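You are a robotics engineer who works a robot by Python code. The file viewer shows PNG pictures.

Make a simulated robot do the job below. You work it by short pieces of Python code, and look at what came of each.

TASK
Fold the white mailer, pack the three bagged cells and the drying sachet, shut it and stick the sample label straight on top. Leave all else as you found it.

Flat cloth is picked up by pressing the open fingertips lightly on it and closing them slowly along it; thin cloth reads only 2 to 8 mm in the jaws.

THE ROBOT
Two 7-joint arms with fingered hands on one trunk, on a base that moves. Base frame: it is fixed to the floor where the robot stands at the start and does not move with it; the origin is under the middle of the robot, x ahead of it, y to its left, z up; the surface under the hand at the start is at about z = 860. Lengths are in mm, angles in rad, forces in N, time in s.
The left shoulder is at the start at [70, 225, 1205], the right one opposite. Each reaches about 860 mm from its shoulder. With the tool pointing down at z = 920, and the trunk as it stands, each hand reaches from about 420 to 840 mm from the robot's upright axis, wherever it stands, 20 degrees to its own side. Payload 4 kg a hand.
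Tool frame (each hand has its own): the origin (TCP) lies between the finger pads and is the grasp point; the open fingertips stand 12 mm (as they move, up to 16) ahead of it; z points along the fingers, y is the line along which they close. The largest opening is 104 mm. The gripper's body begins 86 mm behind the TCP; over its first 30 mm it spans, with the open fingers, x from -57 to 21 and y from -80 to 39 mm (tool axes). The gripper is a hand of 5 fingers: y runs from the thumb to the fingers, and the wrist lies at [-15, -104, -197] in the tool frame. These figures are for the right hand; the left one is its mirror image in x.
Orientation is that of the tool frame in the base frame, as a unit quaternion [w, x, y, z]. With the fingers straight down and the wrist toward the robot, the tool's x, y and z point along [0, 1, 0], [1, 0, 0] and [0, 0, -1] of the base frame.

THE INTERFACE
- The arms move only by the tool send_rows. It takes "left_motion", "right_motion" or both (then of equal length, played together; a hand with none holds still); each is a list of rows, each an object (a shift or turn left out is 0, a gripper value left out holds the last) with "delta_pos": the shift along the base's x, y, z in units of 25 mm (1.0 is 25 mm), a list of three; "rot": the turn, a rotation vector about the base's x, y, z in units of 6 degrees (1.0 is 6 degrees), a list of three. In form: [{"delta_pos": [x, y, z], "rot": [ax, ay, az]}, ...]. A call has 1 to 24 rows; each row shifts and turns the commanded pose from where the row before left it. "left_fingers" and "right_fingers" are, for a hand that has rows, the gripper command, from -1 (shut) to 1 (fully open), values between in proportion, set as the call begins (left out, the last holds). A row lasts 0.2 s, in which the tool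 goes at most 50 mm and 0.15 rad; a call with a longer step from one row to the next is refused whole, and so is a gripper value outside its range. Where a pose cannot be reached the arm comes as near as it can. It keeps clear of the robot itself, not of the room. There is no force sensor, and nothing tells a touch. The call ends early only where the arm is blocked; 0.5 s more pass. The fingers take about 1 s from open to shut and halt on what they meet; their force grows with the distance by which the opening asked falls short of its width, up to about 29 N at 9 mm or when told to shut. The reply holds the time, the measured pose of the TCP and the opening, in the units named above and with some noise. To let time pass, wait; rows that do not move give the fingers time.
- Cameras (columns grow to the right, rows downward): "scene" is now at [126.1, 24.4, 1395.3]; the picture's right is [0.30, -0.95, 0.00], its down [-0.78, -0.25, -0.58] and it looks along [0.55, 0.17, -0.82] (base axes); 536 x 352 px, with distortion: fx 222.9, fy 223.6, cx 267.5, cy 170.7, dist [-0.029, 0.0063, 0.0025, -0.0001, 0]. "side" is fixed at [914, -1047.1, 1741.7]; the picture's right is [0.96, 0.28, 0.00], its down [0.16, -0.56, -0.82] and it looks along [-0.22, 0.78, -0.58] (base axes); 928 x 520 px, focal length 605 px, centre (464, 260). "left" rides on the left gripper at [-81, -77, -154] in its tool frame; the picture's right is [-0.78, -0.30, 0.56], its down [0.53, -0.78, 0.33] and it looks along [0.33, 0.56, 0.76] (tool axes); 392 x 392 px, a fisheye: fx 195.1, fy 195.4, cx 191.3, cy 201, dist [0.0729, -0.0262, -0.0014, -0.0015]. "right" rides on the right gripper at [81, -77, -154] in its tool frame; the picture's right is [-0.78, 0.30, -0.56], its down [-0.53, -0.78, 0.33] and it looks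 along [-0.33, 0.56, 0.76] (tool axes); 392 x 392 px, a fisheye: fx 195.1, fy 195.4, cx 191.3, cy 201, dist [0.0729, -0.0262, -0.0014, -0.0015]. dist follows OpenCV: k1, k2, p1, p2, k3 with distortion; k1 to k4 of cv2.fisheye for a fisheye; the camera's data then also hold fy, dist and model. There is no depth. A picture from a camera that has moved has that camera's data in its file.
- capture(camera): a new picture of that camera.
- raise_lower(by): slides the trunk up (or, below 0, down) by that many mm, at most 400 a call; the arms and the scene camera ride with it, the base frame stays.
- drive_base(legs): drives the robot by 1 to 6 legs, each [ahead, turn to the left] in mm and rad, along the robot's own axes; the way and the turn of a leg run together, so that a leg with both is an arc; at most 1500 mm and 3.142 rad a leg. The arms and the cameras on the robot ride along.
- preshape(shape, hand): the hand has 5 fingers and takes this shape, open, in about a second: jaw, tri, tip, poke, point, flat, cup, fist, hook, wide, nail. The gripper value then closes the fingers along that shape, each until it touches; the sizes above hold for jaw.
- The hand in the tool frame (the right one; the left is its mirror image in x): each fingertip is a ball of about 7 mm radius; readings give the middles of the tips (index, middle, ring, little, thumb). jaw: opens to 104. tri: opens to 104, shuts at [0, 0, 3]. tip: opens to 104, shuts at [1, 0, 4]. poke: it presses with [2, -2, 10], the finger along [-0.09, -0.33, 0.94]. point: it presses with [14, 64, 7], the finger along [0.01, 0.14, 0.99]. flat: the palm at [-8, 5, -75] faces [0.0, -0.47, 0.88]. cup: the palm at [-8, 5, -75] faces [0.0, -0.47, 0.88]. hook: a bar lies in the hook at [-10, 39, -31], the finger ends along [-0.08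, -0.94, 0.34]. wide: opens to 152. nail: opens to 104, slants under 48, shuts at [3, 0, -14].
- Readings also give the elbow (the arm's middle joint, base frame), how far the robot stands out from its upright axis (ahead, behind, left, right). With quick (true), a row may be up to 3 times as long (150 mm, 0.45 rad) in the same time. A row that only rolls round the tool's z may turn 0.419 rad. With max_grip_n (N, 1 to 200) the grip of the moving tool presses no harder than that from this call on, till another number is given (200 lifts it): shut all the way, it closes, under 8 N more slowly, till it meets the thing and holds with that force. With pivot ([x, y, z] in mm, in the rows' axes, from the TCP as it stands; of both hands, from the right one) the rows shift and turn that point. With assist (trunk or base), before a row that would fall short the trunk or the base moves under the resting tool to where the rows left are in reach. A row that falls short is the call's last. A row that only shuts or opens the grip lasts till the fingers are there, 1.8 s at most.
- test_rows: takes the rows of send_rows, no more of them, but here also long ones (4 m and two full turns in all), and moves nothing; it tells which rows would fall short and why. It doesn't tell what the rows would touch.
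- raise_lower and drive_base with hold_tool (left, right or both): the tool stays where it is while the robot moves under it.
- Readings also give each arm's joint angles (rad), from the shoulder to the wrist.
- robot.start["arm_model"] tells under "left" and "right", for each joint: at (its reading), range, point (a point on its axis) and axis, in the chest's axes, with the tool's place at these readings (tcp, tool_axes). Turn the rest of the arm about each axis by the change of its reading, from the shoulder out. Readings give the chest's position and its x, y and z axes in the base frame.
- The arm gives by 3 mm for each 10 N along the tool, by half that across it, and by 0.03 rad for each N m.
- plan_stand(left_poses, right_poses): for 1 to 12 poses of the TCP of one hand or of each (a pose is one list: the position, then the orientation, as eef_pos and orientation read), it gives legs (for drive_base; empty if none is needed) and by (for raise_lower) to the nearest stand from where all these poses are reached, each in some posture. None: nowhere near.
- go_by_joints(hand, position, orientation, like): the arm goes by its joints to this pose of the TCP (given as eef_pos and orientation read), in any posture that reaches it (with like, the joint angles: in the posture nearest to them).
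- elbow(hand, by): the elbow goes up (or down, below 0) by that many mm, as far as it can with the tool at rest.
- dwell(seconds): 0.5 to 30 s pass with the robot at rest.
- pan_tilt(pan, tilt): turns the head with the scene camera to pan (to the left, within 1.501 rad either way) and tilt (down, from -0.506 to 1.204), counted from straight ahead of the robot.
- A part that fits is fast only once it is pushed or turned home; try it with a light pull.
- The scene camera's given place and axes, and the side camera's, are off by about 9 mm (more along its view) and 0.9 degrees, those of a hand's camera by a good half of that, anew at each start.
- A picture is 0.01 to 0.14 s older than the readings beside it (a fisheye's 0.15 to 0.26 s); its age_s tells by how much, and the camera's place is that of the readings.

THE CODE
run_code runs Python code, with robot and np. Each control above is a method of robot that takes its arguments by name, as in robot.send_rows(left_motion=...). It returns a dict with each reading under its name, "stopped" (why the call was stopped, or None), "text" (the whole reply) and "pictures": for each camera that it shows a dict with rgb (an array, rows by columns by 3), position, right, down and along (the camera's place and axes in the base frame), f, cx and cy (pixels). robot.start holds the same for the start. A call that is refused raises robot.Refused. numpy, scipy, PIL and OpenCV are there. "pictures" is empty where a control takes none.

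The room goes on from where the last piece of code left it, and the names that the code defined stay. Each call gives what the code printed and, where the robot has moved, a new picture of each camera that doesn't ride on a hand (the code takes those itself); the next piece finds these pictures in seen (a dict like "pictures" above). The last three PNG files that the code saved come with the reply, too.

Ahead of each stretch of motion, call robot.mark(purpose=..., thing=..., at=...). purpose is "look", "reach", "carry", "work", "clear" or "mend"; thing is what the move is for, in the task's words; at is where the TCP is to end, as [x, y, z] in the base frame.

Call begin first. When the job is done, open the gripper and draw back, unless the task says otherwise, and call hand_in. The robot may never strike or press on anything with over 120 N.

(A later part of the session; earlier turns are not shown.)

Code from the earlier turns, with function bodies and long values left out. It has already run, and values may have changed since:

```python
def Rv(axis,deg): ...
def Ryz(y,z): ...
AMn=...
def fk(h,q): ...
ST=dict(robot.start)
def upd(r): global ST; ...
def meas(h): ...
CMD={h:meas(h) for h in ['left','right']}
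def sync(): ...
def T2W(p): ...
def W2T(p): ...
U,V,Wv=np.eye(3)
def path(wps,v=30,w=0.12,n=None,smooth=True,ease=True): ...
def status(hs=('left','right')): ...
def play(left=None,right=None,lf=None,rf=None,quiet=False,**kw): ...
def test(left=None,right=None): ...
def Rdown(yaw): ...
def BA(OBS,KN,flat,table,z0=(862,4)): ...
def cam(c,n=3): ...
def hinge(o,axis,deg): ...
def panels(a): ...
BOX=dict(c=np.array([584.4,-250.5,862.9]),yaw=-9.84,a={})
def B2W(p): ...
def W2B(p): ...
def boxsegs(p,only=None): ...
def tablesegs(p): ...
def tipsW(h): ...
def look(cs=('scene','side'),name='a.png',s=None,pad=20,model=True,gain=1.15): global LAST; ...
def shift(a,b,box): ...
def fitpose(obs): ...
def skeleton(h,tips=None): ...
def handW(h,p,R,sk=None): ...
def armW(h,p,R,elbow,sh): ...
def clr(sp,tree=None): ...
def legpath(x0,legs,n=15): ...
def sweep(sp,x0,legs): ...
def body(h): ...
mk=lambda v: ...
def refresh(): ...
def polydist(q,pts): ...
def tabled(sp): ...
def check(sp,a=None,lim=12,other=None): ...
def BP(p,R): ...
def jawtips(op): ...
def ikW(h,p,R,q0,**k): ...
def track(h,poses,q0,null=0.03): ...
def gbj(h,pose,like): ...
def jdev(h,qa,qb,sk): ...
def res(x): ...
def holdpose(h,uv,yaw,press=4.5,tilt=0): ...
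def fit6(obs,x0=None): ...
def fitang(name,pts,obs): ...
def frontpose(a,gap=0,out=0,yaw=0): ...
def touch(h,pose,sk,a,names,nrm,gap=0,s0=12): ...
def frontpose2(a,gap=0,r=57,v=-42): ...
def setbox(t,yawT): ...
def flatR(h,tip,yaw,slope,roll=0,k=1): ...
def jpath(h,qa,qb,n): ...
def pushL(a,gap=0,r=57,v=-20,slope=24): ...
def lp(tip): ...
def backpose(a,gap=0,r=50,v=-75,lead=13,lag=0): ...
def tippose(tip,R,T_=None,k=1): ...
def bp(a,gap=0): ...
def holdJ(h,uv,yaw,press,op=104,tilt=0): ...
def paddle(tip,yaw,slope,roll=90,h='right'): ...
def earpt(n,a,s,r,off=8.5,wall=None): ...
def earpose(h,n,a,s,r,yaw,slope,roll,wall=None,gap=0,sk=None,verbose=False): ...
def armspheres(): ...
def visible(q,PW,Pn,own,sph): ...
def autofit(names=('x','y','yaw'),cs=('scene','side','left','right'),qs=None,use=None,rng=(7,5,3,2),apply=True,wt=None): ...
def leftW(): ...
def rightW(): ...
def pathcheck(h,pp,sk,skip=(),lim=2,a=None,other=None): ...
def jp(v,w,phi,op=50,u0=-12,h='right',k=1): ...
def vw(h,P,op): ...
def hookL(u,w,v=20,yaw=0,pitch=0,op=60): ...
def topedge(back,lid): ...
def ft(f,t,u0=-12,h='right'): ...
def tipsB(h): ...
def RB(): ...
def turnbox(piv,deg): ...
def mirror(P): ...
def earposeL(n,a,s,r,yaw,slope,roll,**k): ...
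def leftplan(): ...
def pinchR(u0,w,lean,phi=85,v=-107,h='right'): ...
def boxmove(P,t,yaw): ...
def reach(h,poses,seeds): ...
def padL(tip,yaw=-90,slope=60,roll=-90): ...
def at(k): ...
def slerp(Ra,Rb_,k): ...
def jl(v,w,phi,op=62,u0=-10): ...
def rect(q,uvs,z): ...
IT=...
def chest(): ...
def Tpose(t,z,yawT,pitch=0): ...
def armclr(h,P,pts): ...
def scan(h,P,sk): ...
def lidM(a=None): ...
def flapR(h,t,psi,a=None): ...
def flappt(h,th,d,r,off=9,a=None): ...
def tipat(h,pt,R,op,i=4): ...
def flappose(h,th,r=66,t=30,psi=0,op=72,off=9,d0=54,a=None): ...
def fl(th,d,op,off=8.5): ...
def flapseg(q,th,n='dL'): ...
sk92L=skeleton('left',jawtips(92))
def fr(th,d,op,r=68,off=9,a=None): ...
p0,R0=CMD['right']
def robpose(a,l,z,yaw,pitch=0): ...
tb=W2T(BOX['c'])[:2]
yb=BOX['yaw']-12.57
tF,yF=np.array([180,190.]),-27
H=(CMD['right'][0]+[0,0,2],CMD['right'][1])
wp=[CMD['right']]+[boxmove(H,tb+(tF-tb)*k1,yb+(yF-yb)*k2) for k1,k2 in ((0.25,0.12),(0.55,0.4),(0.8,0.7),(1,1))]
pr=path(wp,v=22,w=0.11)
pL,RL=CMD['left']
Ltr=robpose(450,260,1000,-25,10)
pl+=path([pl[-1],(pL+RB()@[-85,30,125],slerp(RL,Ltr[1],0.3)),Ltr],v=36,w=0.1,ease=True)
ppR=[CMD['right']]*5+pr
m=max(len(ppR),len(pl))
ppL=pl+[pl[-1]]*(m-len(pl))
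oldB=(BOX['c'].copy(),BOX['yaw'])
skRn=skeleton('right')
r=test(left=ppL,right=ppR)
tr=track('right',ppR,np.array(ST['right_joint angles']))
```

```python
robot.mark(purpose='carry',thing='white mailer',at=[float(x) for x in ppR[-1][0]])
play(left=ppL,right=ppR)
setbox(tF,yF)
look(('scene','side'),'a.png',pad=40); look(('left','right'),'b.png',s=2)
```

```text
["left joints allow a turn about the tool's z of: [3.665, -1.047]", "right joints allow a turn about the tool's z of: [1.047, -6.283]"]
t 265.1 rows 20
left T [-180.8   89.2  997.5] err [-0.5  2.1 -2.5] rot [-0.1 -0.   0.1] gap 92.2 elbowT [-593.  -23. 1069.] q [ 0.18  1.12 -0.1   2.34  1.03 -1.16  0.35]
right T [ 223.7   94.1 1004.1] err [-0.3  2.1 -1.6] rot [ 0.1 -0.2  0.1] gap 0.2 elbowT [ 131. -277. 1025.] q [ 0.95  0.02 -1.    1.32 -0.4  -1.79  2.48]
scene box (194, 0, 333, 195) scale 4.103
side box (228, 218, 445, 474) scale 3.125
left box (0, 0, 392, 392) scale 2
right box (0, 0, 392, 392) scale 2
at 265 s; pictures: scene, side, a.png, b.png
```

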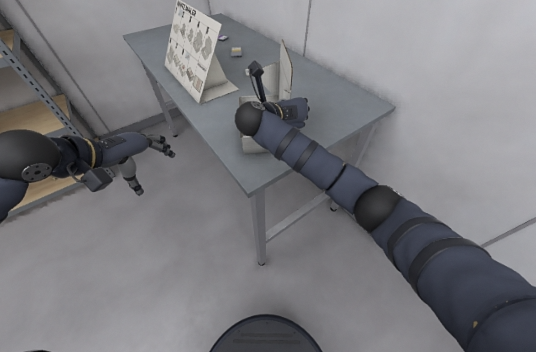

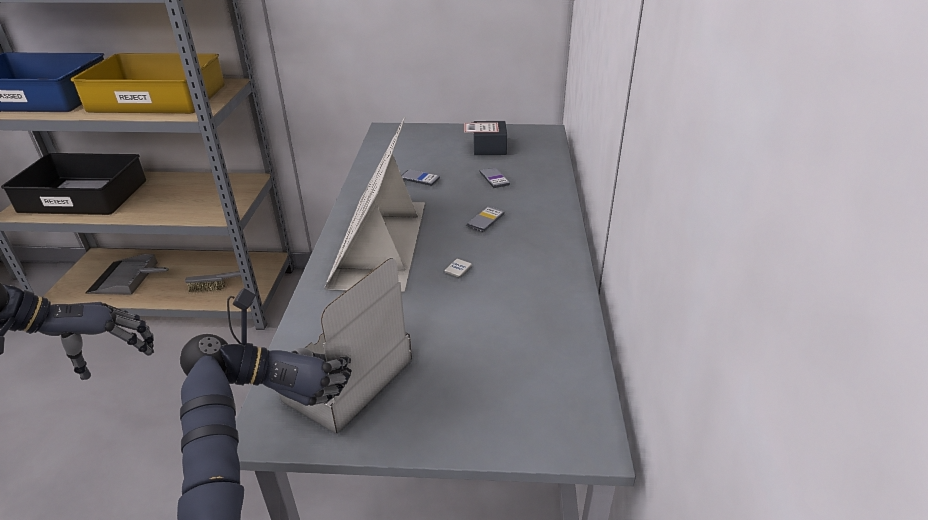

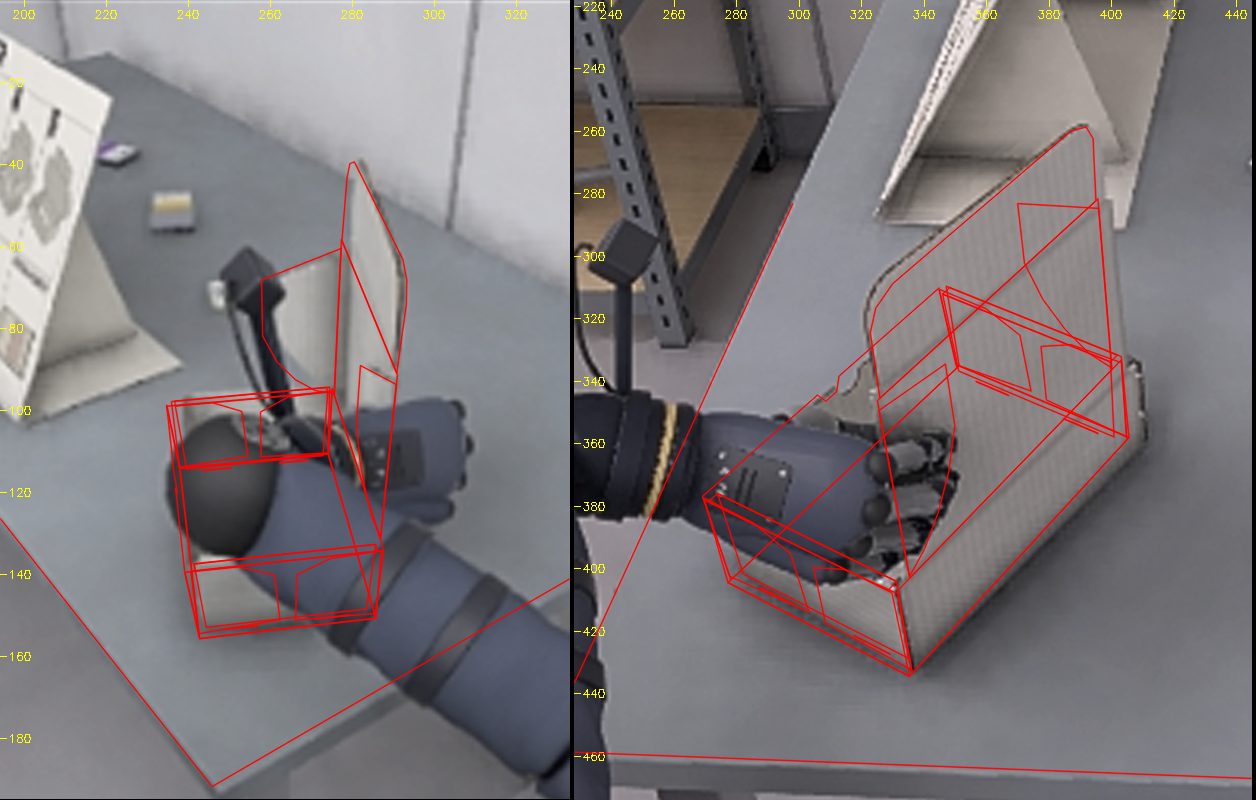

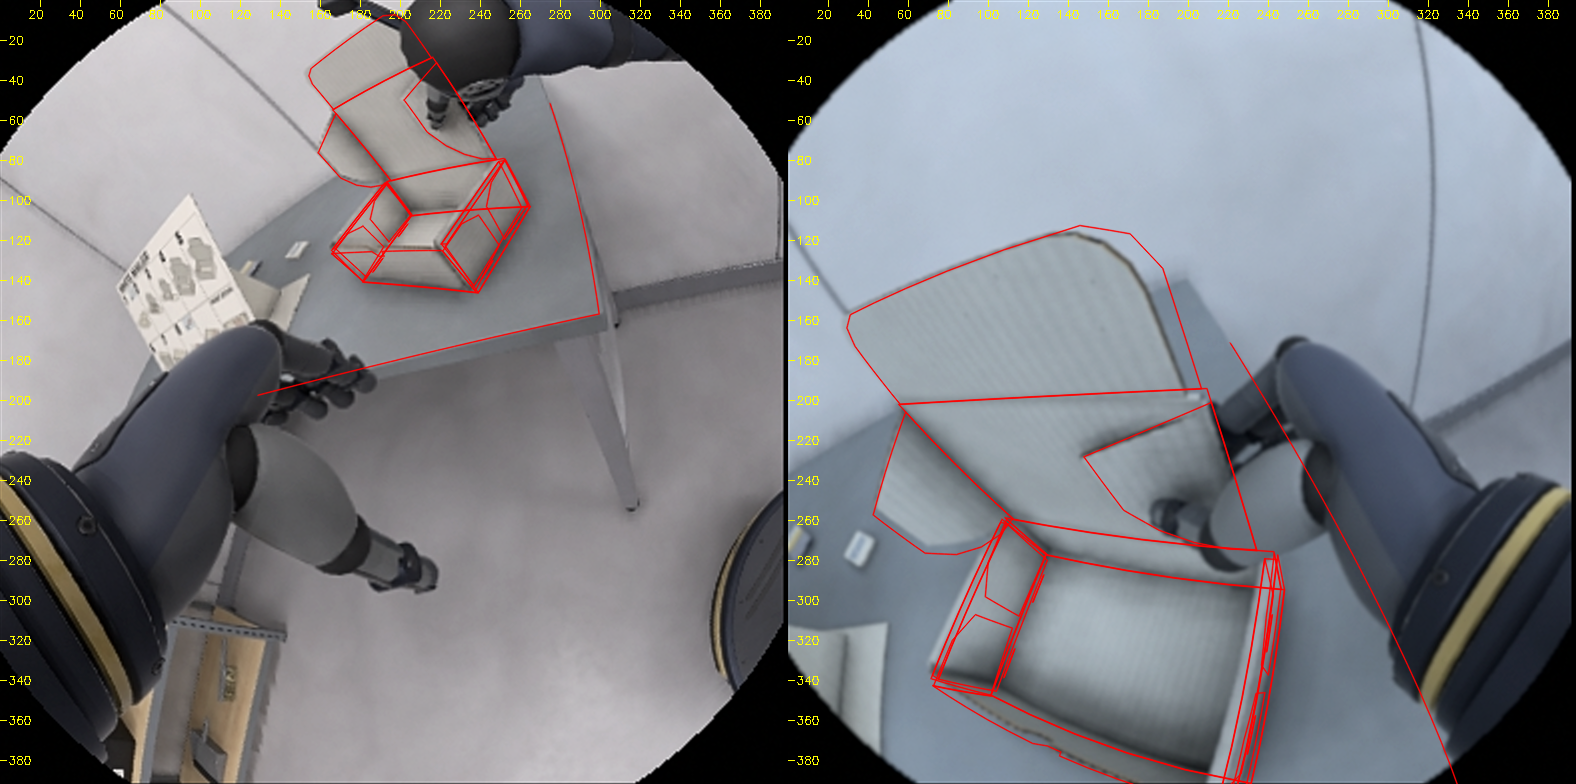

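```python
p0,R0=CMD['right']; p0=p0-[0,0,1]
st=[(p0+RB()@[-4,0,0],Rv(Wv,12)@R0),(p0+RB()@[-8,-3,0],Rv(Wv,25)@R0),(p0+RB()@[-10,-8,0],Rv(Wv,35)@R0)]
r=test(right=st)
robot.mark(purpose='clear',thing='white mailer',at=[float(x) for x in st[-1][0]])
for P,op in zip(st,(24,39,54)):
    play(right=path([CMD['right'],P],n=2,ease=False),rf=2*op/104-1,quiet=True)
status(['right'])
BOX['a'].update(dR=92)
look(('scene','side'),'a.png',pad=40); look(('left','right'),'b.png',s=2)
```

```text
every row is in reach
right fingertips at the last pose, as now bent (base frame): [[497.0, -406.0, 1008.0], [500.0, -415.0, 995.0], [504.0, -426.0, 982.0], [514.0, -442.0, 977.0], [482.0, -415.0, 1001.0]]
["right joints allow a turn about the tool's z of: [1.396, -6.283]"]
["right joints allow a turn about the tool's z of: [1.745, -6.283]"]
["right joints allow a turn about the tool's z of: [2.094, -6.283]"]
right T [ 209.5   88.4 1003.9] err [-2.  -0.9 -0.8] rot [ 0.  -0.3 -0.1] gap 54.9 elbowT [ 204. -368. 1010.] q [ 0.86  0.36 -0.97  1.7  -0.1  -1.31  2.18]
scene box (194, 0, 333, 195) scale 4.103
side box (228, 218, 445, 474) scale 3.125
left box (0, 0, 392, 392) scale 2
right box (0, 0, 392, 392) scale 2
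at 269 s; pictures: scene, side, a.png, b.png
```

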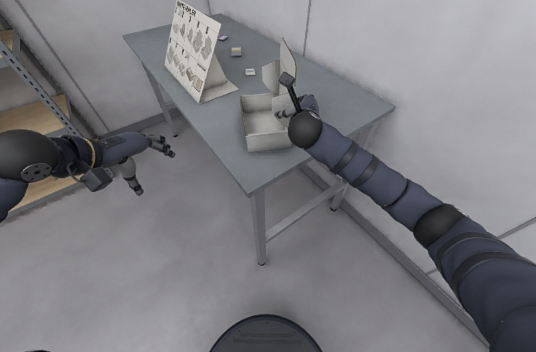

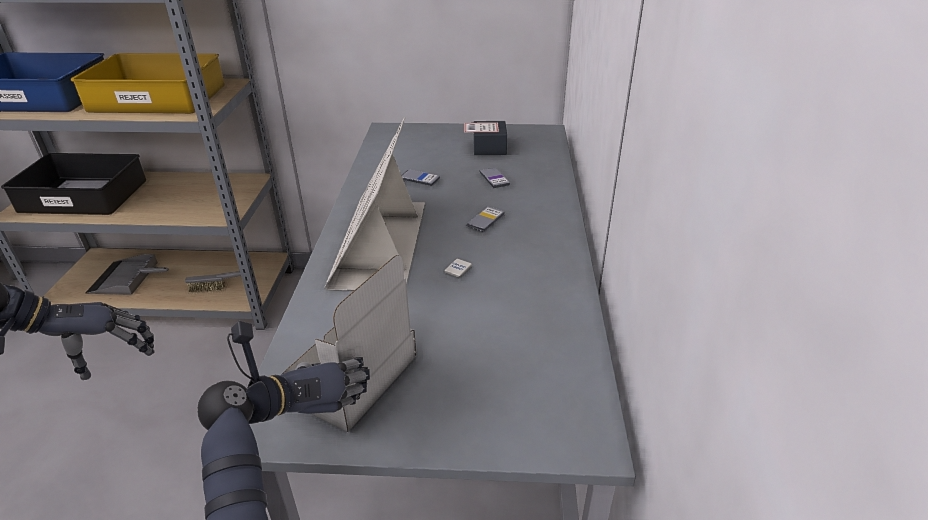

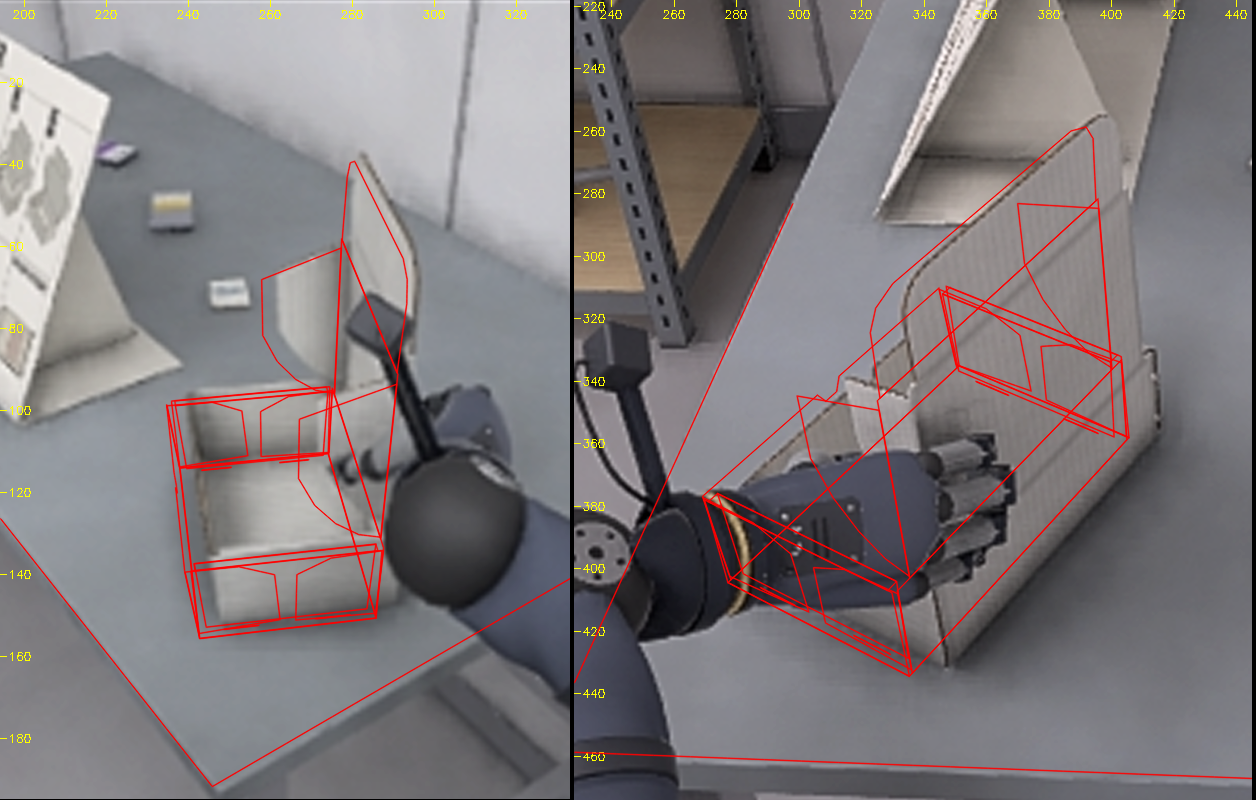

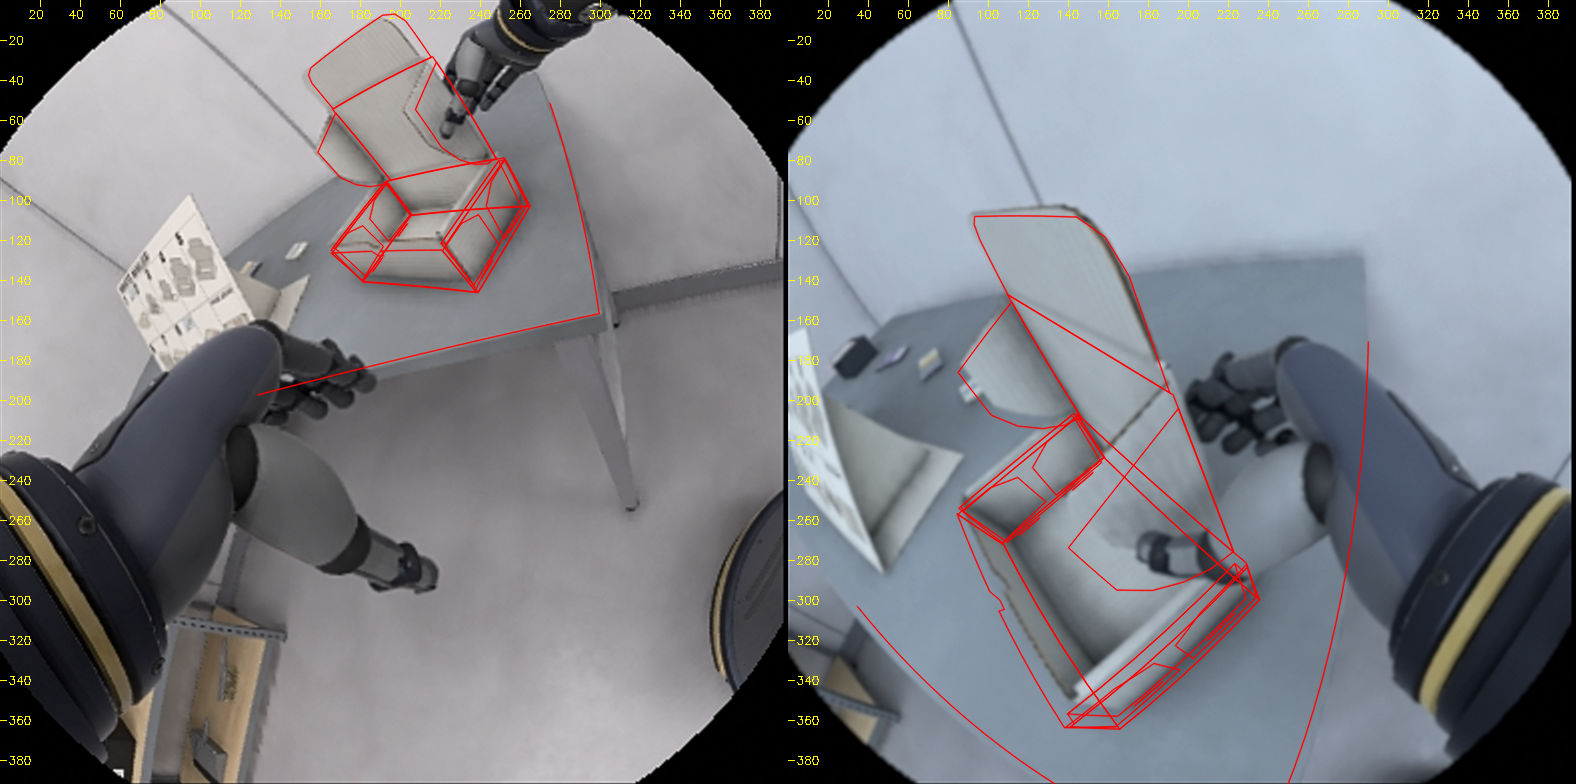

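```python
setbox((198,196),-27); BOX['a'].update(dR=98)
_=autofit(names=('x','y','yaw'),rng=(9,7,5,3,2)); _=autofit(names=('x','y','yaw','back','lid','dL','dR'),rng=(5,3,2))
p0,R0=CMD['right']; Rtr=robpose(440,-280,1000,20,10)
w1=(p0+RB()@[2,-10,1],R0); w2=(p0+RB()@[18,-52,8],R0); w3=(p0+RB()@[60,-130,10],slerp(R0,Rtr[1],0.25))
pp=path([CMD['right'],w1],n=2,ease=False)+path([w1,w2,w3,Rtr],v=38,w=0.12)
ok=pathcheck('right',pp[1:],skeleton('right',jawtips(78)),lim=3,a={'dR':90}); r=test(right=pp)
if ok:
    robot.mark(purpose='clear',thing='white mailer',at=[float(x) for x in Rtr[0]])
    play(right=pp,rf=2*78/104-1)
    BOX['a'].update(dR=91)
    _=autofit(names=('x','y','yaw','back','lid','dL','dR','front','tuck'),rng=(7,5,3,2))
    look(('scene','side'),'a.png'); look(('left','right'),'b.png',s=2)
```

```text
n {'scene': 130, 'side': 76, 'left': 157, 'right': 132} med 0.69 T [195.7 198.8 861.5] yawT -26.16 {}
n {'scene': 132, 'side': 77, 'left': 157, 'right': 133} med 0.49 T [197.5 198.5 861.5] yawT -26.06 {'back': (88.8, 0.7), 'lid': (1.6, 0.9), 'dL': (92.1, 1.7), 'dR': (99.7, 0.8)}
pathcheck 16 []
every row is in reach
right fingertips at the last pose, as now bent (base frame): [[603.0, -695.0, 1001.0], [620.0, -697.0, 1001.0], [637.0, -698.0, 1006.0], [651.0, -700.0, 1018.0], [604.0, -765.0, 990.0]]
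["right joints allow a turn about the tool's z of: [2.094, -3.665]"]
t 272.4 rows 17
right T [ 243.6 -245.7  999.2] err [-0.8 -0.6 -0.8] rot [-0.1  0.1  0.1] gap 77.9 elbowT [ 253. -689. 1206.] q [ 0.84  1.58 -0.97  2.39  0.99 -0.78  0.7 ]
n {'scene': 155, 'side': 91, 'left': 164, 'right': 115} med 0.66 T [198.1 196.3 861.5] yawT -26.27 {'back': (86.2, 0.9), 'lid': (5.9, 1.5), 'dL': (75.0, 2.1), 'dR': (100.0, 0.7), 'front': (90.7, 0.5), 'tuck': (-2.7, 1.4)}
scene box (218, 17, 314, 172) scale 5.161
side box (260, 235, 434, 451) scale 3.704
left box (0, 0, 392, 392) scale 2
right box (0, 0, 392, 392) scale 2
at 272 s; pictures: scene, side, a.png, b.png
```

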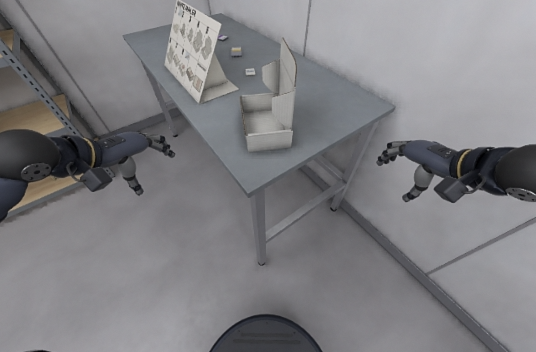

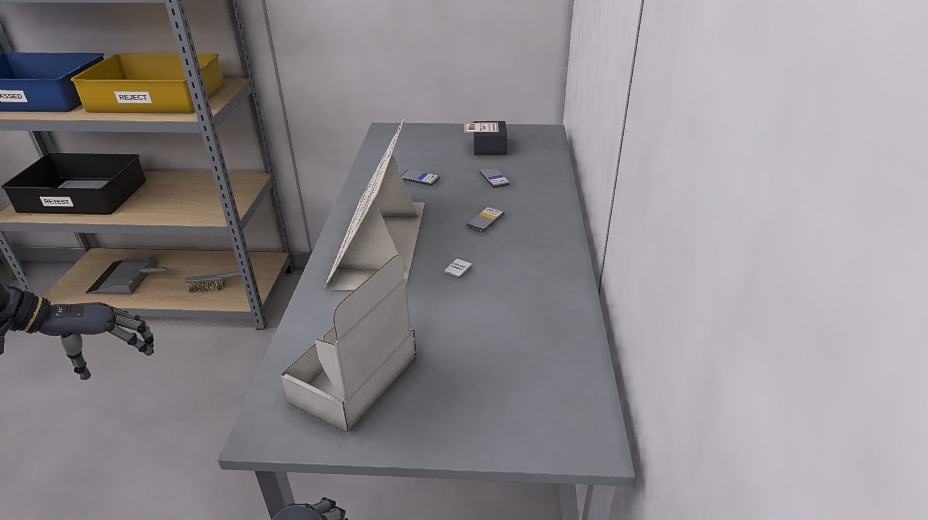

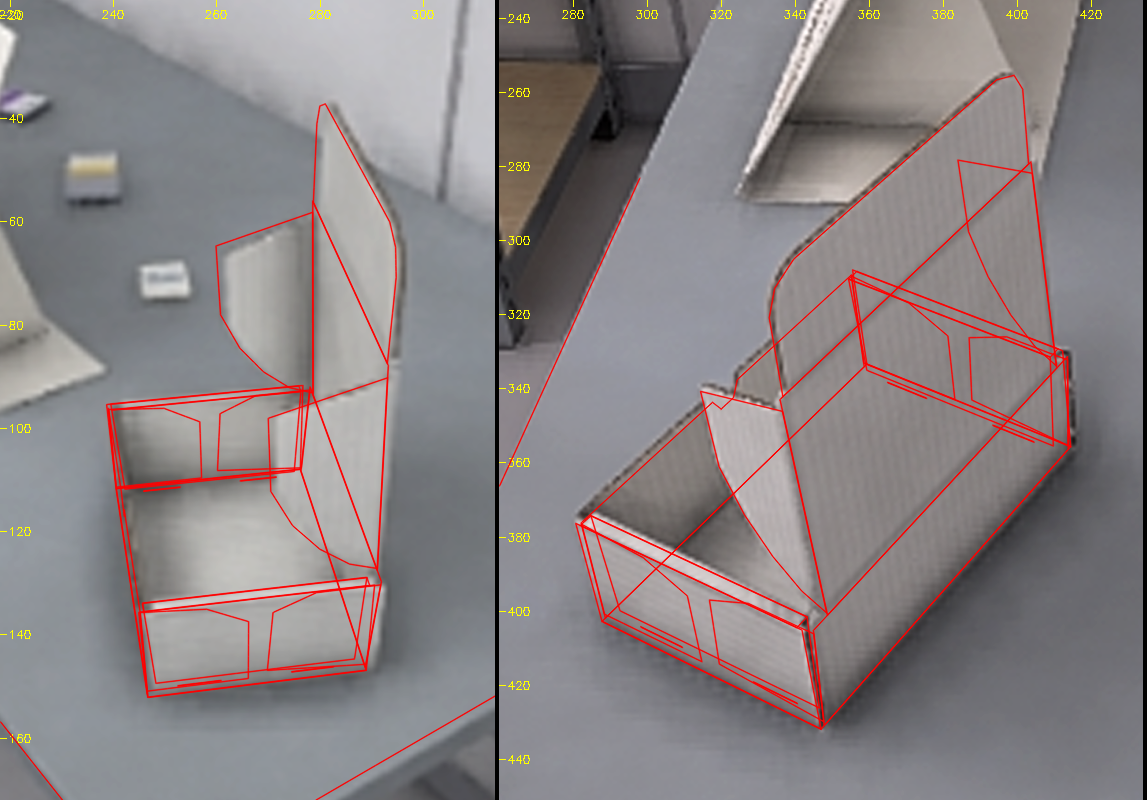

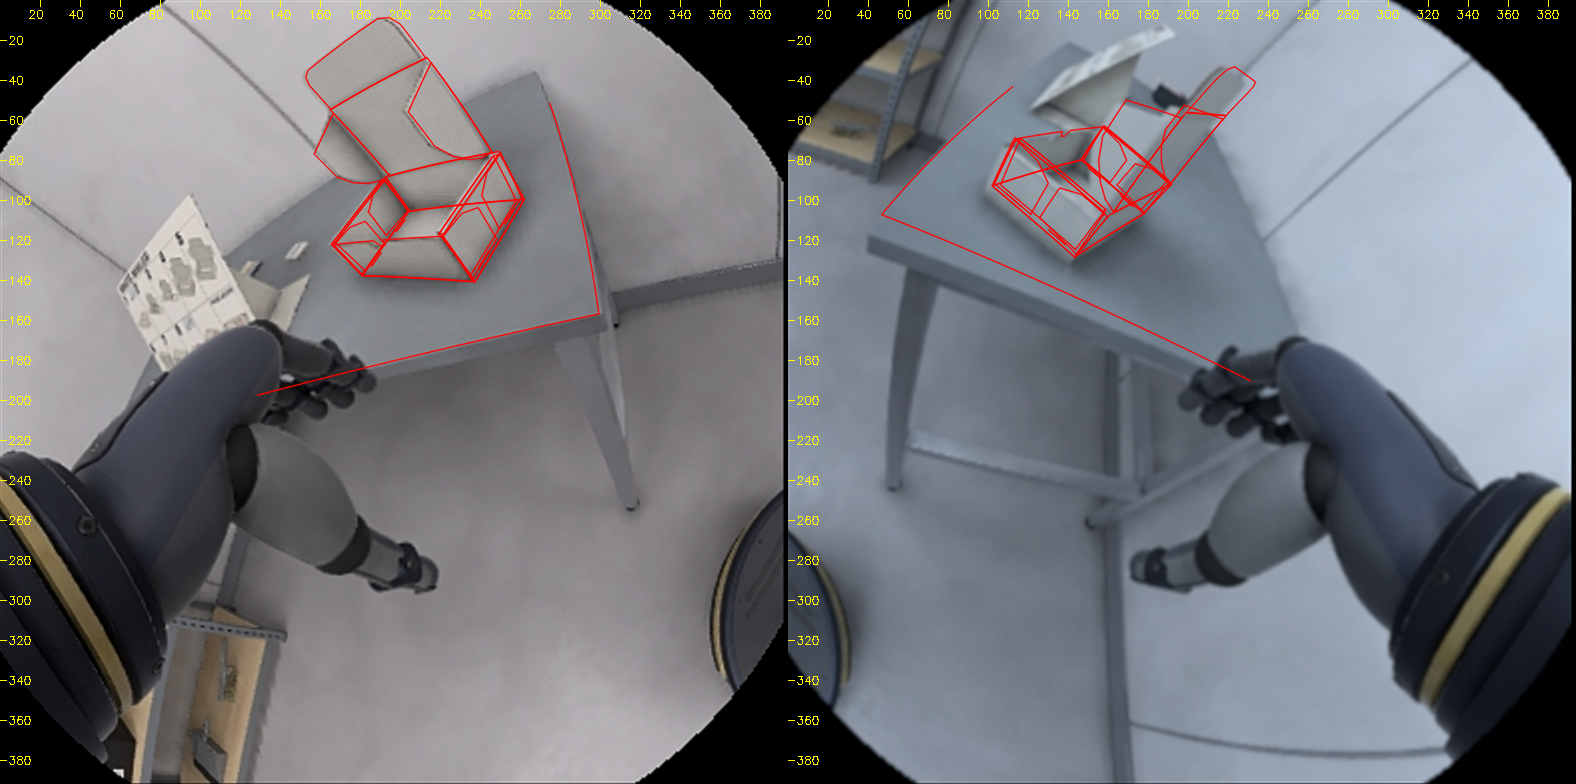

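```python
BOX['a'].update(back=87,lid=3,dL=90,dR=98,front=87,tuck=-2)
print(IT)
```

```text
{'yellow': (array([443.8, 805.2]), np.float64(107.1), np.float64(54.0), np.float64(59.9), np.float64(-29.2)), 'purple': (array([ 464.4, 1052.3]), np.float64(112.5), np.float64(52.1), np.float64(-66.1), np.float64(21.0)), 'blue': (array([ 232.8, 1045.7]), np.float64(108.9), np.float64(55.5), np.float64(-23.3), np.float64(67.5)), 'sachet': (array([382. , 571.5]), np.float64(59.5), np.float64(43.0), np.float64(62.3), np.float64(-27.1))}
at 272 s; pictures: none, as the robot has not moved
```

```python
def family(h,P,q0,steps=14,ds=0.12):
    """self-motion family through q0's branch: list of (q,pts,margin)"""
    q,ep,er,pts=ikW(h,*P,q0,it=60,null=0.0)
    if ep>1.5 or er>0.01: return []
    m=AMn[h]; out=[(q,pts)]
    for sg in (1,-1):
        qq=q.copy(); prev=None
        for _ in range(steps):
            pp,RR,pt,axs=fk(h,qq); J=np.vstack([np.cross(axs,pp-pt).T/300,axs.T]); n=np.linalg.svd(J)[2][-1]
            if prev is None: n=n*sg*np.sign(n[2]+1e-9)
            elif n@prev<0: n=-n
            prev=n; q2,ep,er,pts=ikW(h,*P,qq+n*ds*1.6,it=8,null=0.0)
            if ep>1.5 or er>0.01 or np.abs(q2-qq).max()<0.02: break
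            qq=q2; out.append((qq,pts))
    out=[(q,pts,min((q-m['rng'][:,0]).min(),(m['rng'][:,1]-q).min())) for q,pts in out]
    return sorted(out,key=lambda o:o[0][2])
def show(h,P,q0,sk,name=''):
    f=family(h,P,q0); hc=clr(handW(h,*P,sk))[0]
    print(name,'hand',hc,[ (int(o[1][3][2]),int(armclr(h,P,o[1])),round(o[2],1)) for o in f[::3]])
    return f
sk80L=skeleton('left',jawtips(80))
seed=[1.3,0.6,-1.5,1.3,1.2,-0.9,0]
for st_ in ((-200,600,-30,1380),(-200,640,-25,1380),(-200,680,-30,1360)):
    STAND=st_; print('STAND',st_)
    for nm,t,y in (('yellow',(444,805),-30),('purple',(464,1052),22),('blue',(233,1046),-113),('blue2',(233,1046),67),('sachet',(382,571),-27)):
        show('left',Tpose(t,870,y),seed,sk80L,nm)
    show('left',BP([-5,0,10],Ryz(U,-Wv)),seed,sk80L,'box')
    show('left',BP([-25,0,330],Ryz(U,-Wv)),seed,sk80L,'overbox')
STAND=None
```

```text
STAND (-200, 600, -30, 1380)
yellow hand 115.5 [(1339, 61, np.float64(0.1)), (1327, 54, np.float64(0.3)), (1318, 49, np.float64(0.5)), (1309, 44, np.float64(0.7)), (1298, 38, np.float64(1.0)), (1284, 31, np.float64(1.1)), (1262, 22, np.float64(1.1)), (1228, 7, np.float64(1.1)), (1174, -9, np.float64(1.0)), (1115, -36, np.float64(1.0))]
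purple hand 160.6 [(1333, 99, np.float64(0.1)), (1326, 99, np.float64(0.4)), (1317, 99, np.float64(0.8)), (1308, 98, np.float64(1.1)), (1295, 96, np.float64(1.1)), (1275, 94, np.float64(1.0)), (1238, 86, np.float64(0.9)), (1183, 71, np.float64(0.9))]
blue hand 82.9 []
blue2 hand 14.5 [(1362, 16, np.float64(0.0)), (1362, 16, np.float64(0.1)), (1362, 16, np.float64(0.1)), (1363, 16, np.float64(0.1)), (1363, 16, np.float64(0.1)), (1363, 16, np.float64(0.1)), (1365, 16, np.float64(0.0))]
sachet hand 57.9 [(1326, 36, np.float64(0.1)), (1286, 29, np.float64(0.5)), (1244, 15, np.float64(0.9)), (1201, -12, np.float64(0.9)), (1155, -36, np.float64(0.9)), (1106, -41, np.float64(0.9)), (1067, -34, np.float64(0.7)), (1051, -29, np.float64(0.4))]
box hand 189.3 [(1243, 65, np.float64(0.0)), (1202, 49, np.float64(0.1)), (1164, 50, np.float64(0.1)), (1137, 65, np.float64(0.1))]
overbox hand 258.0 [(1555, 290, np.float64(0.1)), (1499, 280, np.float64(0.2)), (1422, 234, np.float64(0.3)), (1342, 160, np.float64(0.3)), (1271, 92, np.float64(0.1)), (1219, 68, np.float64(0.1))]
STAND (-200, 640, -25, 1380)
yellow hand 115.5 [(1336, 63, np.float64(0.1)), (1322, 58, np.float64(0.2)), (1307, 51, np.float64(0.5)), (1289, 44, np.float64(0.7)), (1266, 35, np.float64(1.1)), (1236, 25, np.float64(1.1)), (1197, 13, np.float64(1.1)), (1146, 0, np.float64(1.1)), (1097, -29, np.float64(0.9))]
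purple hand 160.6 [(1334, 114, np.float64(0.0)), (1321, 115, np.float64(0.3)), (1305, 114, np.float64(0.8)), (1288, 113, np.float64(1.2)), (1266, 111, np.float64(1.2)), (1232, 106, np.float64(1.2)), (1183, 96, np.float64(1.1)), (1129, 71, np.float64(1.1))]
blue hand 82.9 [(1332, 179, np.float64(0.0)), (1326, 180, np.float64(0.1)), (1319, 182, np.float64(0.2)), (1308, 183, np.float64(0.4)), (1285, 184, np.float64(0.6)), (1241, 182, np.float64(0.6))]
blue2 hand 14.5 [(1347, 16, np.float64(0.0)), (1341, 16, np.float64(0.2)), (1336, 16, np.float64(0.3)), (1331, 16, np.float64(0.3)), (1325, 16, np.float64(0.3)), (1312, 16, np.float64(0.4)), (1275, 16, np.float64(0.4)), (1210, 16, np.float64(0.4))]
sachet hand 57.9 [(1323, 32, np.float64(0.1)), (1278, 26, np.float64(0.4)), (1228, 9, np.float64(0.8)), (1178, -26, np.float64(1.0)), (1128, -38, np.float64(1.0)), (1085, -37, np.float64(0.8)), (1060, -39, np.float64(0.5)), (1062, -33, np.float64(0.2))]
box hand 189.3 []
overbox hand 258.0 [(1418, 240, np.float64(0.0)), (1351, 174, np.float64(0.0))]
STAND (-200, 680, -30, 1360)
yellow hand 115.5 [(1326, 68, np.float64(0.1)), (1307, 62, np.float64(0.4)), (1285, 56, np.float64(0.7)), (1262, 49, np.float64(1.0)), (1234, 41, np.float64(1.0)), (1197, 32, np.float64(1.0)), (1144, 21, np.float64(1.0)), (1087, -3, np.float64(1.0))]
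purple hand 160.6 [(1333, 127, np.float64(0.0)), (1319, 128, np.float64(0.4)), (1307, 128, np.float64(0.9)), (1296, 128, np.float64(1.1)), (1280, 127, np.float64(1.1)), (1251, 125, np.float64(1.0)), (1196, 118, np.float64(0.8)), (1130, 100, np.float64(0.9))]
blue hand 82.9 [(1342, 191, np.float64(0.0)), (1342, 191, np.float64(0.0)), (1342, 191, np.float64(0.0)), (1342, 191, np.float64(0.0)), (1342, 191, np.float64(0.0)), (1342, 191, np.float64(0.0))]
blue2 hand 14.5 [(1336, 16, np.float64(0.0)), (1333, 16, np.float64(0.1)), (1331, 16, np.float64(0.2)), (1329, 16, np.float64(0.2)), (1326, 16, np.float64(0.2)), (1322, 16, np.float64(0.2)), (1303, 16, np.float64(0.2)), (1246, 16, np.float64(0.2))]
sachet hand 57.9 [(1321, 37, np.float64(0.1)), (1272, 34, np.float64(0.4)), (1220, 20, np.float64(0.8)), (1168, -16, np.float64(1.0)), (1116, -39, np.float64(1.0)), (1069, -38, np.float64(0.8)), (1041, -36, np.float64(0.5)), (1042, -30, np.float64(0.2))]
box hand 189.3 []
overbox hand 258.0 []
at 272 s; pictures: none, as the robot has not moved
```

```python
seeds=[[1.3,0.6,-1.5,1.3,1.2,-0.9,0],[0.6,1.4,-1.0,1.2,1.4,-1.0,-1.0],[1.2,0.0,-1.0,1.0,0.8,-1.2,0.3],[0.5,1.3,-0.6,1.6,1.5,-1.2,-1.5],[1.6,1.0,-1.9,1.2,1.8,-0.9,-1.0]]
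def best(h,P,sk,seeds=seeds,mm=0.25):
    for s in seeds:
        f=family(h,P,s,steps=12,ds=0.16)
        if f:
            g=[(armclr(h,P,o[1]),int(o[1][3][2]),round(float(o[2]),2)) for o in f]
            ok=[x for x in g if x[2]>=mm]
            if ok: return max(ok), 'nat',[x for x in g if x[2]==max(y[2] for y in g)][0]
    return None
for st_ in ((-200,640,-40,1380),(-200,680,-45,1380),(-200,620,-35,1340),(-200,660,-50,1350),(-200,700,-52,1340)):
    STAND=st_; print('STAND',st_)
    for nm,t,y in (('yellow',(452,819),-40),('purple',(464,1052),15),('blue',(233,1046),-113),('sachet',(382,571),-40),('sachet2',(382,571),-118)):
        print('  ',nm,best('left',Tpose(t,870,y),sk80L))
    print('   box',best('left',BP([0,10,10],Rv(Wv,-5)@Ryz(U,-Wv)),sk80L))
STAND=None
```

```text
STAND (-200, 640, -40, 1380)
   yellow ((80.2, 1337, 0.39), 'nat', (72.3, 1321, 1.1))
   purple ((116.5, 1340, 0.25), 'nat', (116.3, 1333, 0.57))
   blue None
   sachet ((52.4, 1313, 0.27), 'nat', (37.0, 1255, 0.84))
   sachet2 ((105.9, 1276, 0.38), 'nat', (29.6, 1200, 1.01))
   box ((32.2, 1145, 0.26), 'nat', (23.5, 1196, 0.29))
STAND (-200, 680, -45, 1380)
   yellow ((86.3, 1336, 0.31), 'nat', (79.4, 1318, 1.03))
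   purple None
   blue ((159.7, 1354, 0.27), 'nat', (158.1, 1353, 0.98))
   sachet ((56.5, 1314, 0.26), 'nat', (45.4, 1256, 0.84))
   sachet2 ((115.5, 1278, 0.36), 'nat', (43.2, 1205, 1.01))
   box ((37.3, 1174, 0.25), 'nat', (35.9, 1203, 0.26))
STAND (-200, 620, -35, 1340)
   yellow ((65.3, 1310, 0.39), 'nat', (58.8, 1292, 1.03))
   purple ((113.1, 1323, 0.52), 'nat', (113.1, 1322, 0.9))
   blue None
   sachet ((45.0, 1281, 0.4), 'nat', (27.8, 1232, 0.76))
   sachet2 ((101.7, 1271, 0.32), 'nat', (21.4, 1190, 0.96))
   box ((12.6, 1110, 0.26), 'nat', (-0.5, 1149, 0.3))
STAND (-200, 660, -50, 1350)
   yellow ((96.4, 1363, 0.32), 'nat', (88.3, 1350, 0.94))
   purple ((117.0, 1354, 0.35), 'nat', (115.5, 1354, 0.52))
   blue ((129.3, 1329, 0.32), 'nat', (128.6, 1328, 0.85))
   sachet ((56.1, 1300, 0.37), 'nat', (52.7, 1279, 0.68))
   sachet2 ((119.7, 1283, 0.34), 'nat', (27.9, 1189, 1.03))
   box ((41.3, 1254, 0.4), 'nat', (-10.8, 1181, 0.52))
STAND (-200, 700, -52, 1340)
   yellow ((91.3, 1343, 0.28), 'nat', (89.4, 1338, 0.4))
   purple ((127.5, 1362, 0.27), 'nat', (125.3, 1361, 0.35))
   blue ((147.9, 1344, 0.35), 'nat', (144.2, 1340, 0.86))
   sachet ((58.9, 1292, 0.37), 'nat', (56.2, 1267, 0.68))
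   sachet2 ((120.8, 1287, 0.25), 'nat', (20.9, 1175, 1.03))
   box ((39.7, 1247, 0.36), 'nat', (0.9, 1182, 0.45))
at 272 s; pictures: none, as the robot has not moved
```

```python
import time
seeds2=[[1.6,1.0,-1.9,1.2,1.8,-0.9,-1.0],[0.6,1.4,-1.0,1.2,1.4,-1.0,-1.0],[0.0,1.5,-0.8,1.0,1.2,-0.6,-1.0],[-0.5,1.6,-0.6,0.9,0.5,-0.5,0.0],[1.3,0.6,-1.5,1.3,1.2,-0.9,0],[0.3,1.7,-1.3,1.0,0.0,-0.8,0.5]]
t0_=time.time()
for st_ in ((-200,700,-65,1380),(-200,720,-75,1380),(-200,740,-90,1380),(-200,720,-75,1430)):
    STAND=st_; print('STAND',st_)
    for nm,t,y in (('yellow',(450,815),-35),('purple',(464,1052),20),('blue',(233,1046),-113),('sachet',(382,571),-30),('sachet2',(382,571),-118)):
        print('  ',nm,best('left',Tpose(t,870,y),sk80L,seeds2))
    print('   box',best('left',BP([0,10,10],Rv(Wv,-5)@Ryz(U,-Wv)),sk80L,seeds2))
STAND=None; print(time.time()-t0_)
```

```text
STAND (-200, 700, -65, 1380)
   yellow ((105.2, 1374, 0.32), 'nat', (103.3, 1374, 0.86))
   purple None
   blue None
   sachet ((51.4, 1326, 0.4), 'nat', (50.6, 1315, 0.68))
   sachet2 ((134.2, 1300, 0.28), 'nat', (63.3, 1222, 0.89))
   box ((73.3, 1289, 0.26), 'nat', (-3.1, 1201, 0.74))
STAND (-200, 720, -75, 1380)
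   yellow ((108.8, 1364, 0.63), 'nat', (108.7, 1364, 0.81))
   purple None
   blue ((80.2, 1272, 0.3), 'nat', (63.8, 1250, 0.47))
   sachet ((52.3, 1345, 0.33), 'nat', (52.0, 1339, 0.66))
   sachet2 ((131.4, 1300, 0.32), 'nat', (-39.0, 1134, 0.71))
   box ((83.6, 1300, 0.25), 'nat', (24.7, 1235, 0.8))
STAND (-200, 740, -90, 1380)
   yellow ((106.1, 1329, 0.27), 'nat', (105.4, 1315, 0.68))
   purple None
   blue ((24.1, 1223, 0.26), 'nat', (13.7, 1211, 0.28))
   sachet None
   sachet2 ((154.9, 1364, 0.98), 'nat', (154.9, 1364, 0.98))
   box ((86.1, 1298, 0.39), 'nat', (34.3, 1241, 0.82))
STAND (-200, 720, -75, 1430)
   yellow ((107.6, 1357, 0.25), 'nat', (106.3, 1366, 0.82))
   purple None
   blue ((89.7, 1292, 0.28), 'nat', (65.3, 1266, 0.51))
   sachet ((51.4, 1359, 0.34), 'nat', (48.6, 1328, 0.81))
   sachet2 ((128.3, 1306, 0.31), 'nat', (-11.7, 1175, 0.79))
   box ((89.1, 1306, 0.28), 'nat', (38.3, 1252, 0.85))
5.74914288520813
at 272 s; pictures: none, as the robot has not moved
```

```python
allseeds=seeds+seeds2
for st_,items in (((-200,680,-22,1400),(('yellow',(450,815),-33),('purple',(464,1052),20),('blue',(233,1046),-113))),((-200,680,-35,1400),(('yellow',(450,815),-33),('purple',(464,1052),20),('blue',(233,1046),-113))),((-200,680,-65,1400),(('yellow',(450,815),-33),('sachet2',(382,571),-118),('sachet',(382,571),-30))),((-200,680,-55,1400),(('yellow',(450,815),-33),('blue',(233,1046),-113),('sachet2',(382,571),-118)))):
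    STAND=st_; print('STAND',st_)
    for nm,t,y in items: print('  ',nm,best('left',Tpose(t,870,y),sk80L,allseeds))
    if st_[2]<-50: print('   box',best('left',BP([0,10,10],Rv(Wv,-5)@Ryz(U,-Wv)),sk80L,allseeds))
STAND=None
from scipy.optimize import least_squares
x0=np.array(ST['robot x, y, heading'],float)
def goal(t,hT): p=T2W([t[0],t[1],0]); return np.array([p[0],p[1],np.radians(hT+12.57)])
g=goal((-200,680),-30)
def L3(v): return [[120,v[0]],[v[1],0],[v[2],g[2]-x0[2]-v[0]]]
s=least_squares(lambda v:np.r_[(legpath(x0,L3(v))[-1]-g)[:2],(v[2]-200)*0.001],[0.8,800,200]); legs=L3(s.x); print(np.round(legs,3))
lp=legpath(x0,legs); print(np.array([np.r_[W2T([a,b,0])[:2],np.degrees(c)-12.57] for a,b,c in lp[::5]]).round())
for h in ('left','right'):
    sp=body(h); sp[:,2]+=195; print(h,sweep(sp,x0,legs), sp[:,2].min())
```

```text
STAND (-200, 680, -22, 1400)
   yellow ((67.4, 1318, 0.3), 'nat', (44.1, 1244, 1.24))
   purple ((127.2, 1313, 0.56), 'nat', (126.3, 1283, 1.14))
   blue ((197.5, 1284, 0.69), 'nat', (197.2, 1269, 0.79))
STAND (-200, 680, -35, 1400)
   yellow ((77.7, 1336, 0.29), 'nat', (62.8, 1295, 1.1))
   purple ((126.6, 1340, 0.58), 'nat', (125.6, 1312, 1.1))
   blue ((189.6, 1304, 0.25), 'nat', (181.8, 1353, 1.08))
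STAND (-200, 680, -65, 1400)
   yellow ((101.8, 1373, 0.3), 'nat', (101.2, 1373, 0.87))
   sachet2 ((130.4, 1303, 0.3), 'nat', (67.0, 1233, 0.86))
   sachet ((51.3, 1342, 0.29), 'nat', (49.6, 1326, 0.73))
   box ((82.0, 1299, 0.25), 'nat', (4.3, 1212, 0.77))
STAND (-200, 680, -55, 1400)
   yellow ((93.6, 1368, 0.29), 'nat', (91.5, 1366, 0.77))
   blue ((133.0, 1333, 0.38), 'nat', (122.7, 1322, 0.81))
   sachet2 ((128.0, 1297, 0.29), 'nat', (32.4, 1201, 1.02))
   box ((57.1, 1268, 0.39), 'nat', (15.7, 1210, 0.51))
[[120.      0.776]
 [913.752   0.   ]
 [200.     -2.226]]
[[-244. -429.   53.]
 [-224. -394.   68.]
 [-214. -355.   83.]
 [-214. -316.   98.]
 [-254.  -14.   98.]
 [-294.  288.   98.]
 [-334.  590.   98.]
 [-319.  654.   55.]
 [-264.  690.   13.]
 [-200.  680.  -30.]]
left (43.0, 4, array([-225.,  690.]), -13) 1180.225602910738
right (46.8, 4, array([-289.,  680.]), 30) 1183.2698474205379
at 272 s; pictures: none, as the robot has not moved
```

```python
g=goal((-202,682),-35)
s=least_squares(lambda v:np.r_[(legpath(x0,L3(v))[-1]-g)[:2],(v[2]-170)*0.001],[0.8,800,200]); legs=[[float(a),float(b)] for a,b in L3(s.x)]; print(np.round(legs,3))
pp_=Tpose((464,1052),870,20)[0]
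robot.mark(purpose='reach',thing='bagged cell',at=[float(x) for x in pp_])
r=upd(robot.raise_lower(by=197)); print(r['stopped'],ST['chest position'])
for h in ('left','right'): CMD[h]=meas(h)
sw_=[sweep(body(h),x0,legs) for h in ('left','right')]; print(sw_)
if min(s_[0] for s_ in sw_)>35:
    r=upd(robot.drive_base(legs=legs)); print(r['text'][:600])
    for h in ('left','right'): CMD[h]=meas(h)
    x,y,hd=ST['robot x, y, heading']; print(W2T([x,y,0]),np.degrees(hd)-12.57); status()
    look(('scene','side'),'a.png')
```

```text
[[120.      0.757]
 [934.515   0.   ]
 [170.     -2.295]]
None [169.7, -1014.4, 1402.8]
[(45.2, 4, array([-233.,  695.]), -9), (45.8, 4, array([-277.,  688.]), 26)]
time: 283.6
left_eef_pos: [-287.3, -307.3, 1195.5]
left_orientation: [0.008, 0.062, 0.994, 0.086]
left_finger_gap: 92.2
left_shape: jaw
left_fingertips: [[-5.6, 53.4, 3.5], [10.8, 53.3, 4.1], [26.9, 54.5, 0.2], [43.1, 52.6, -16.5], [-0.2, -53.9, 2.8]]
left_joint angles: [0.182, 1.119, -0.098, 2.339, 1.038, -1.166, 0.346]
left_elbow: [-433.4, -708.8, 1262.1]
right_eef_pos: [232.5, -153.7, 1195.4]
right_orientation: [-0.028, -0.322, 0.943, 0.083]
right_finger_gap: 77.9
right_shape: jaw
right_fingertips: [[6.2, 45.6, 4.4], [-11.2, 46.1, 4.1], [-28.0, 47.8, 0.4], [-42.3, 46.1, -13.9], [-0.5, -47.1
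[-234.82   -64.748    0.   ] 95.31795282313402
left T [-536.9  362.  1195.5] err [0. 0. 0.] rot [0. 0. 0.] gap 92.2 elbowT [-767.    2. 1262.] q [ 0.18  1.12 -0.1   2.34  1.04 -1.17  0.35]
right T [   3.9  398.8 1195.4] err [0. 0. 0.] rot [0. 0. 0.] gap 77.9 elbowT [ 304.   79. 1404.] q [ 0.71  1.58 -0.83  2.39  0.99 -0.78  0.7 ]
scene box (374, 237, 536, 352) scale 6.173
side box (260, 235, 434, 451) scale 3.704
at 284 s; pictures: scene, side, a.png
```

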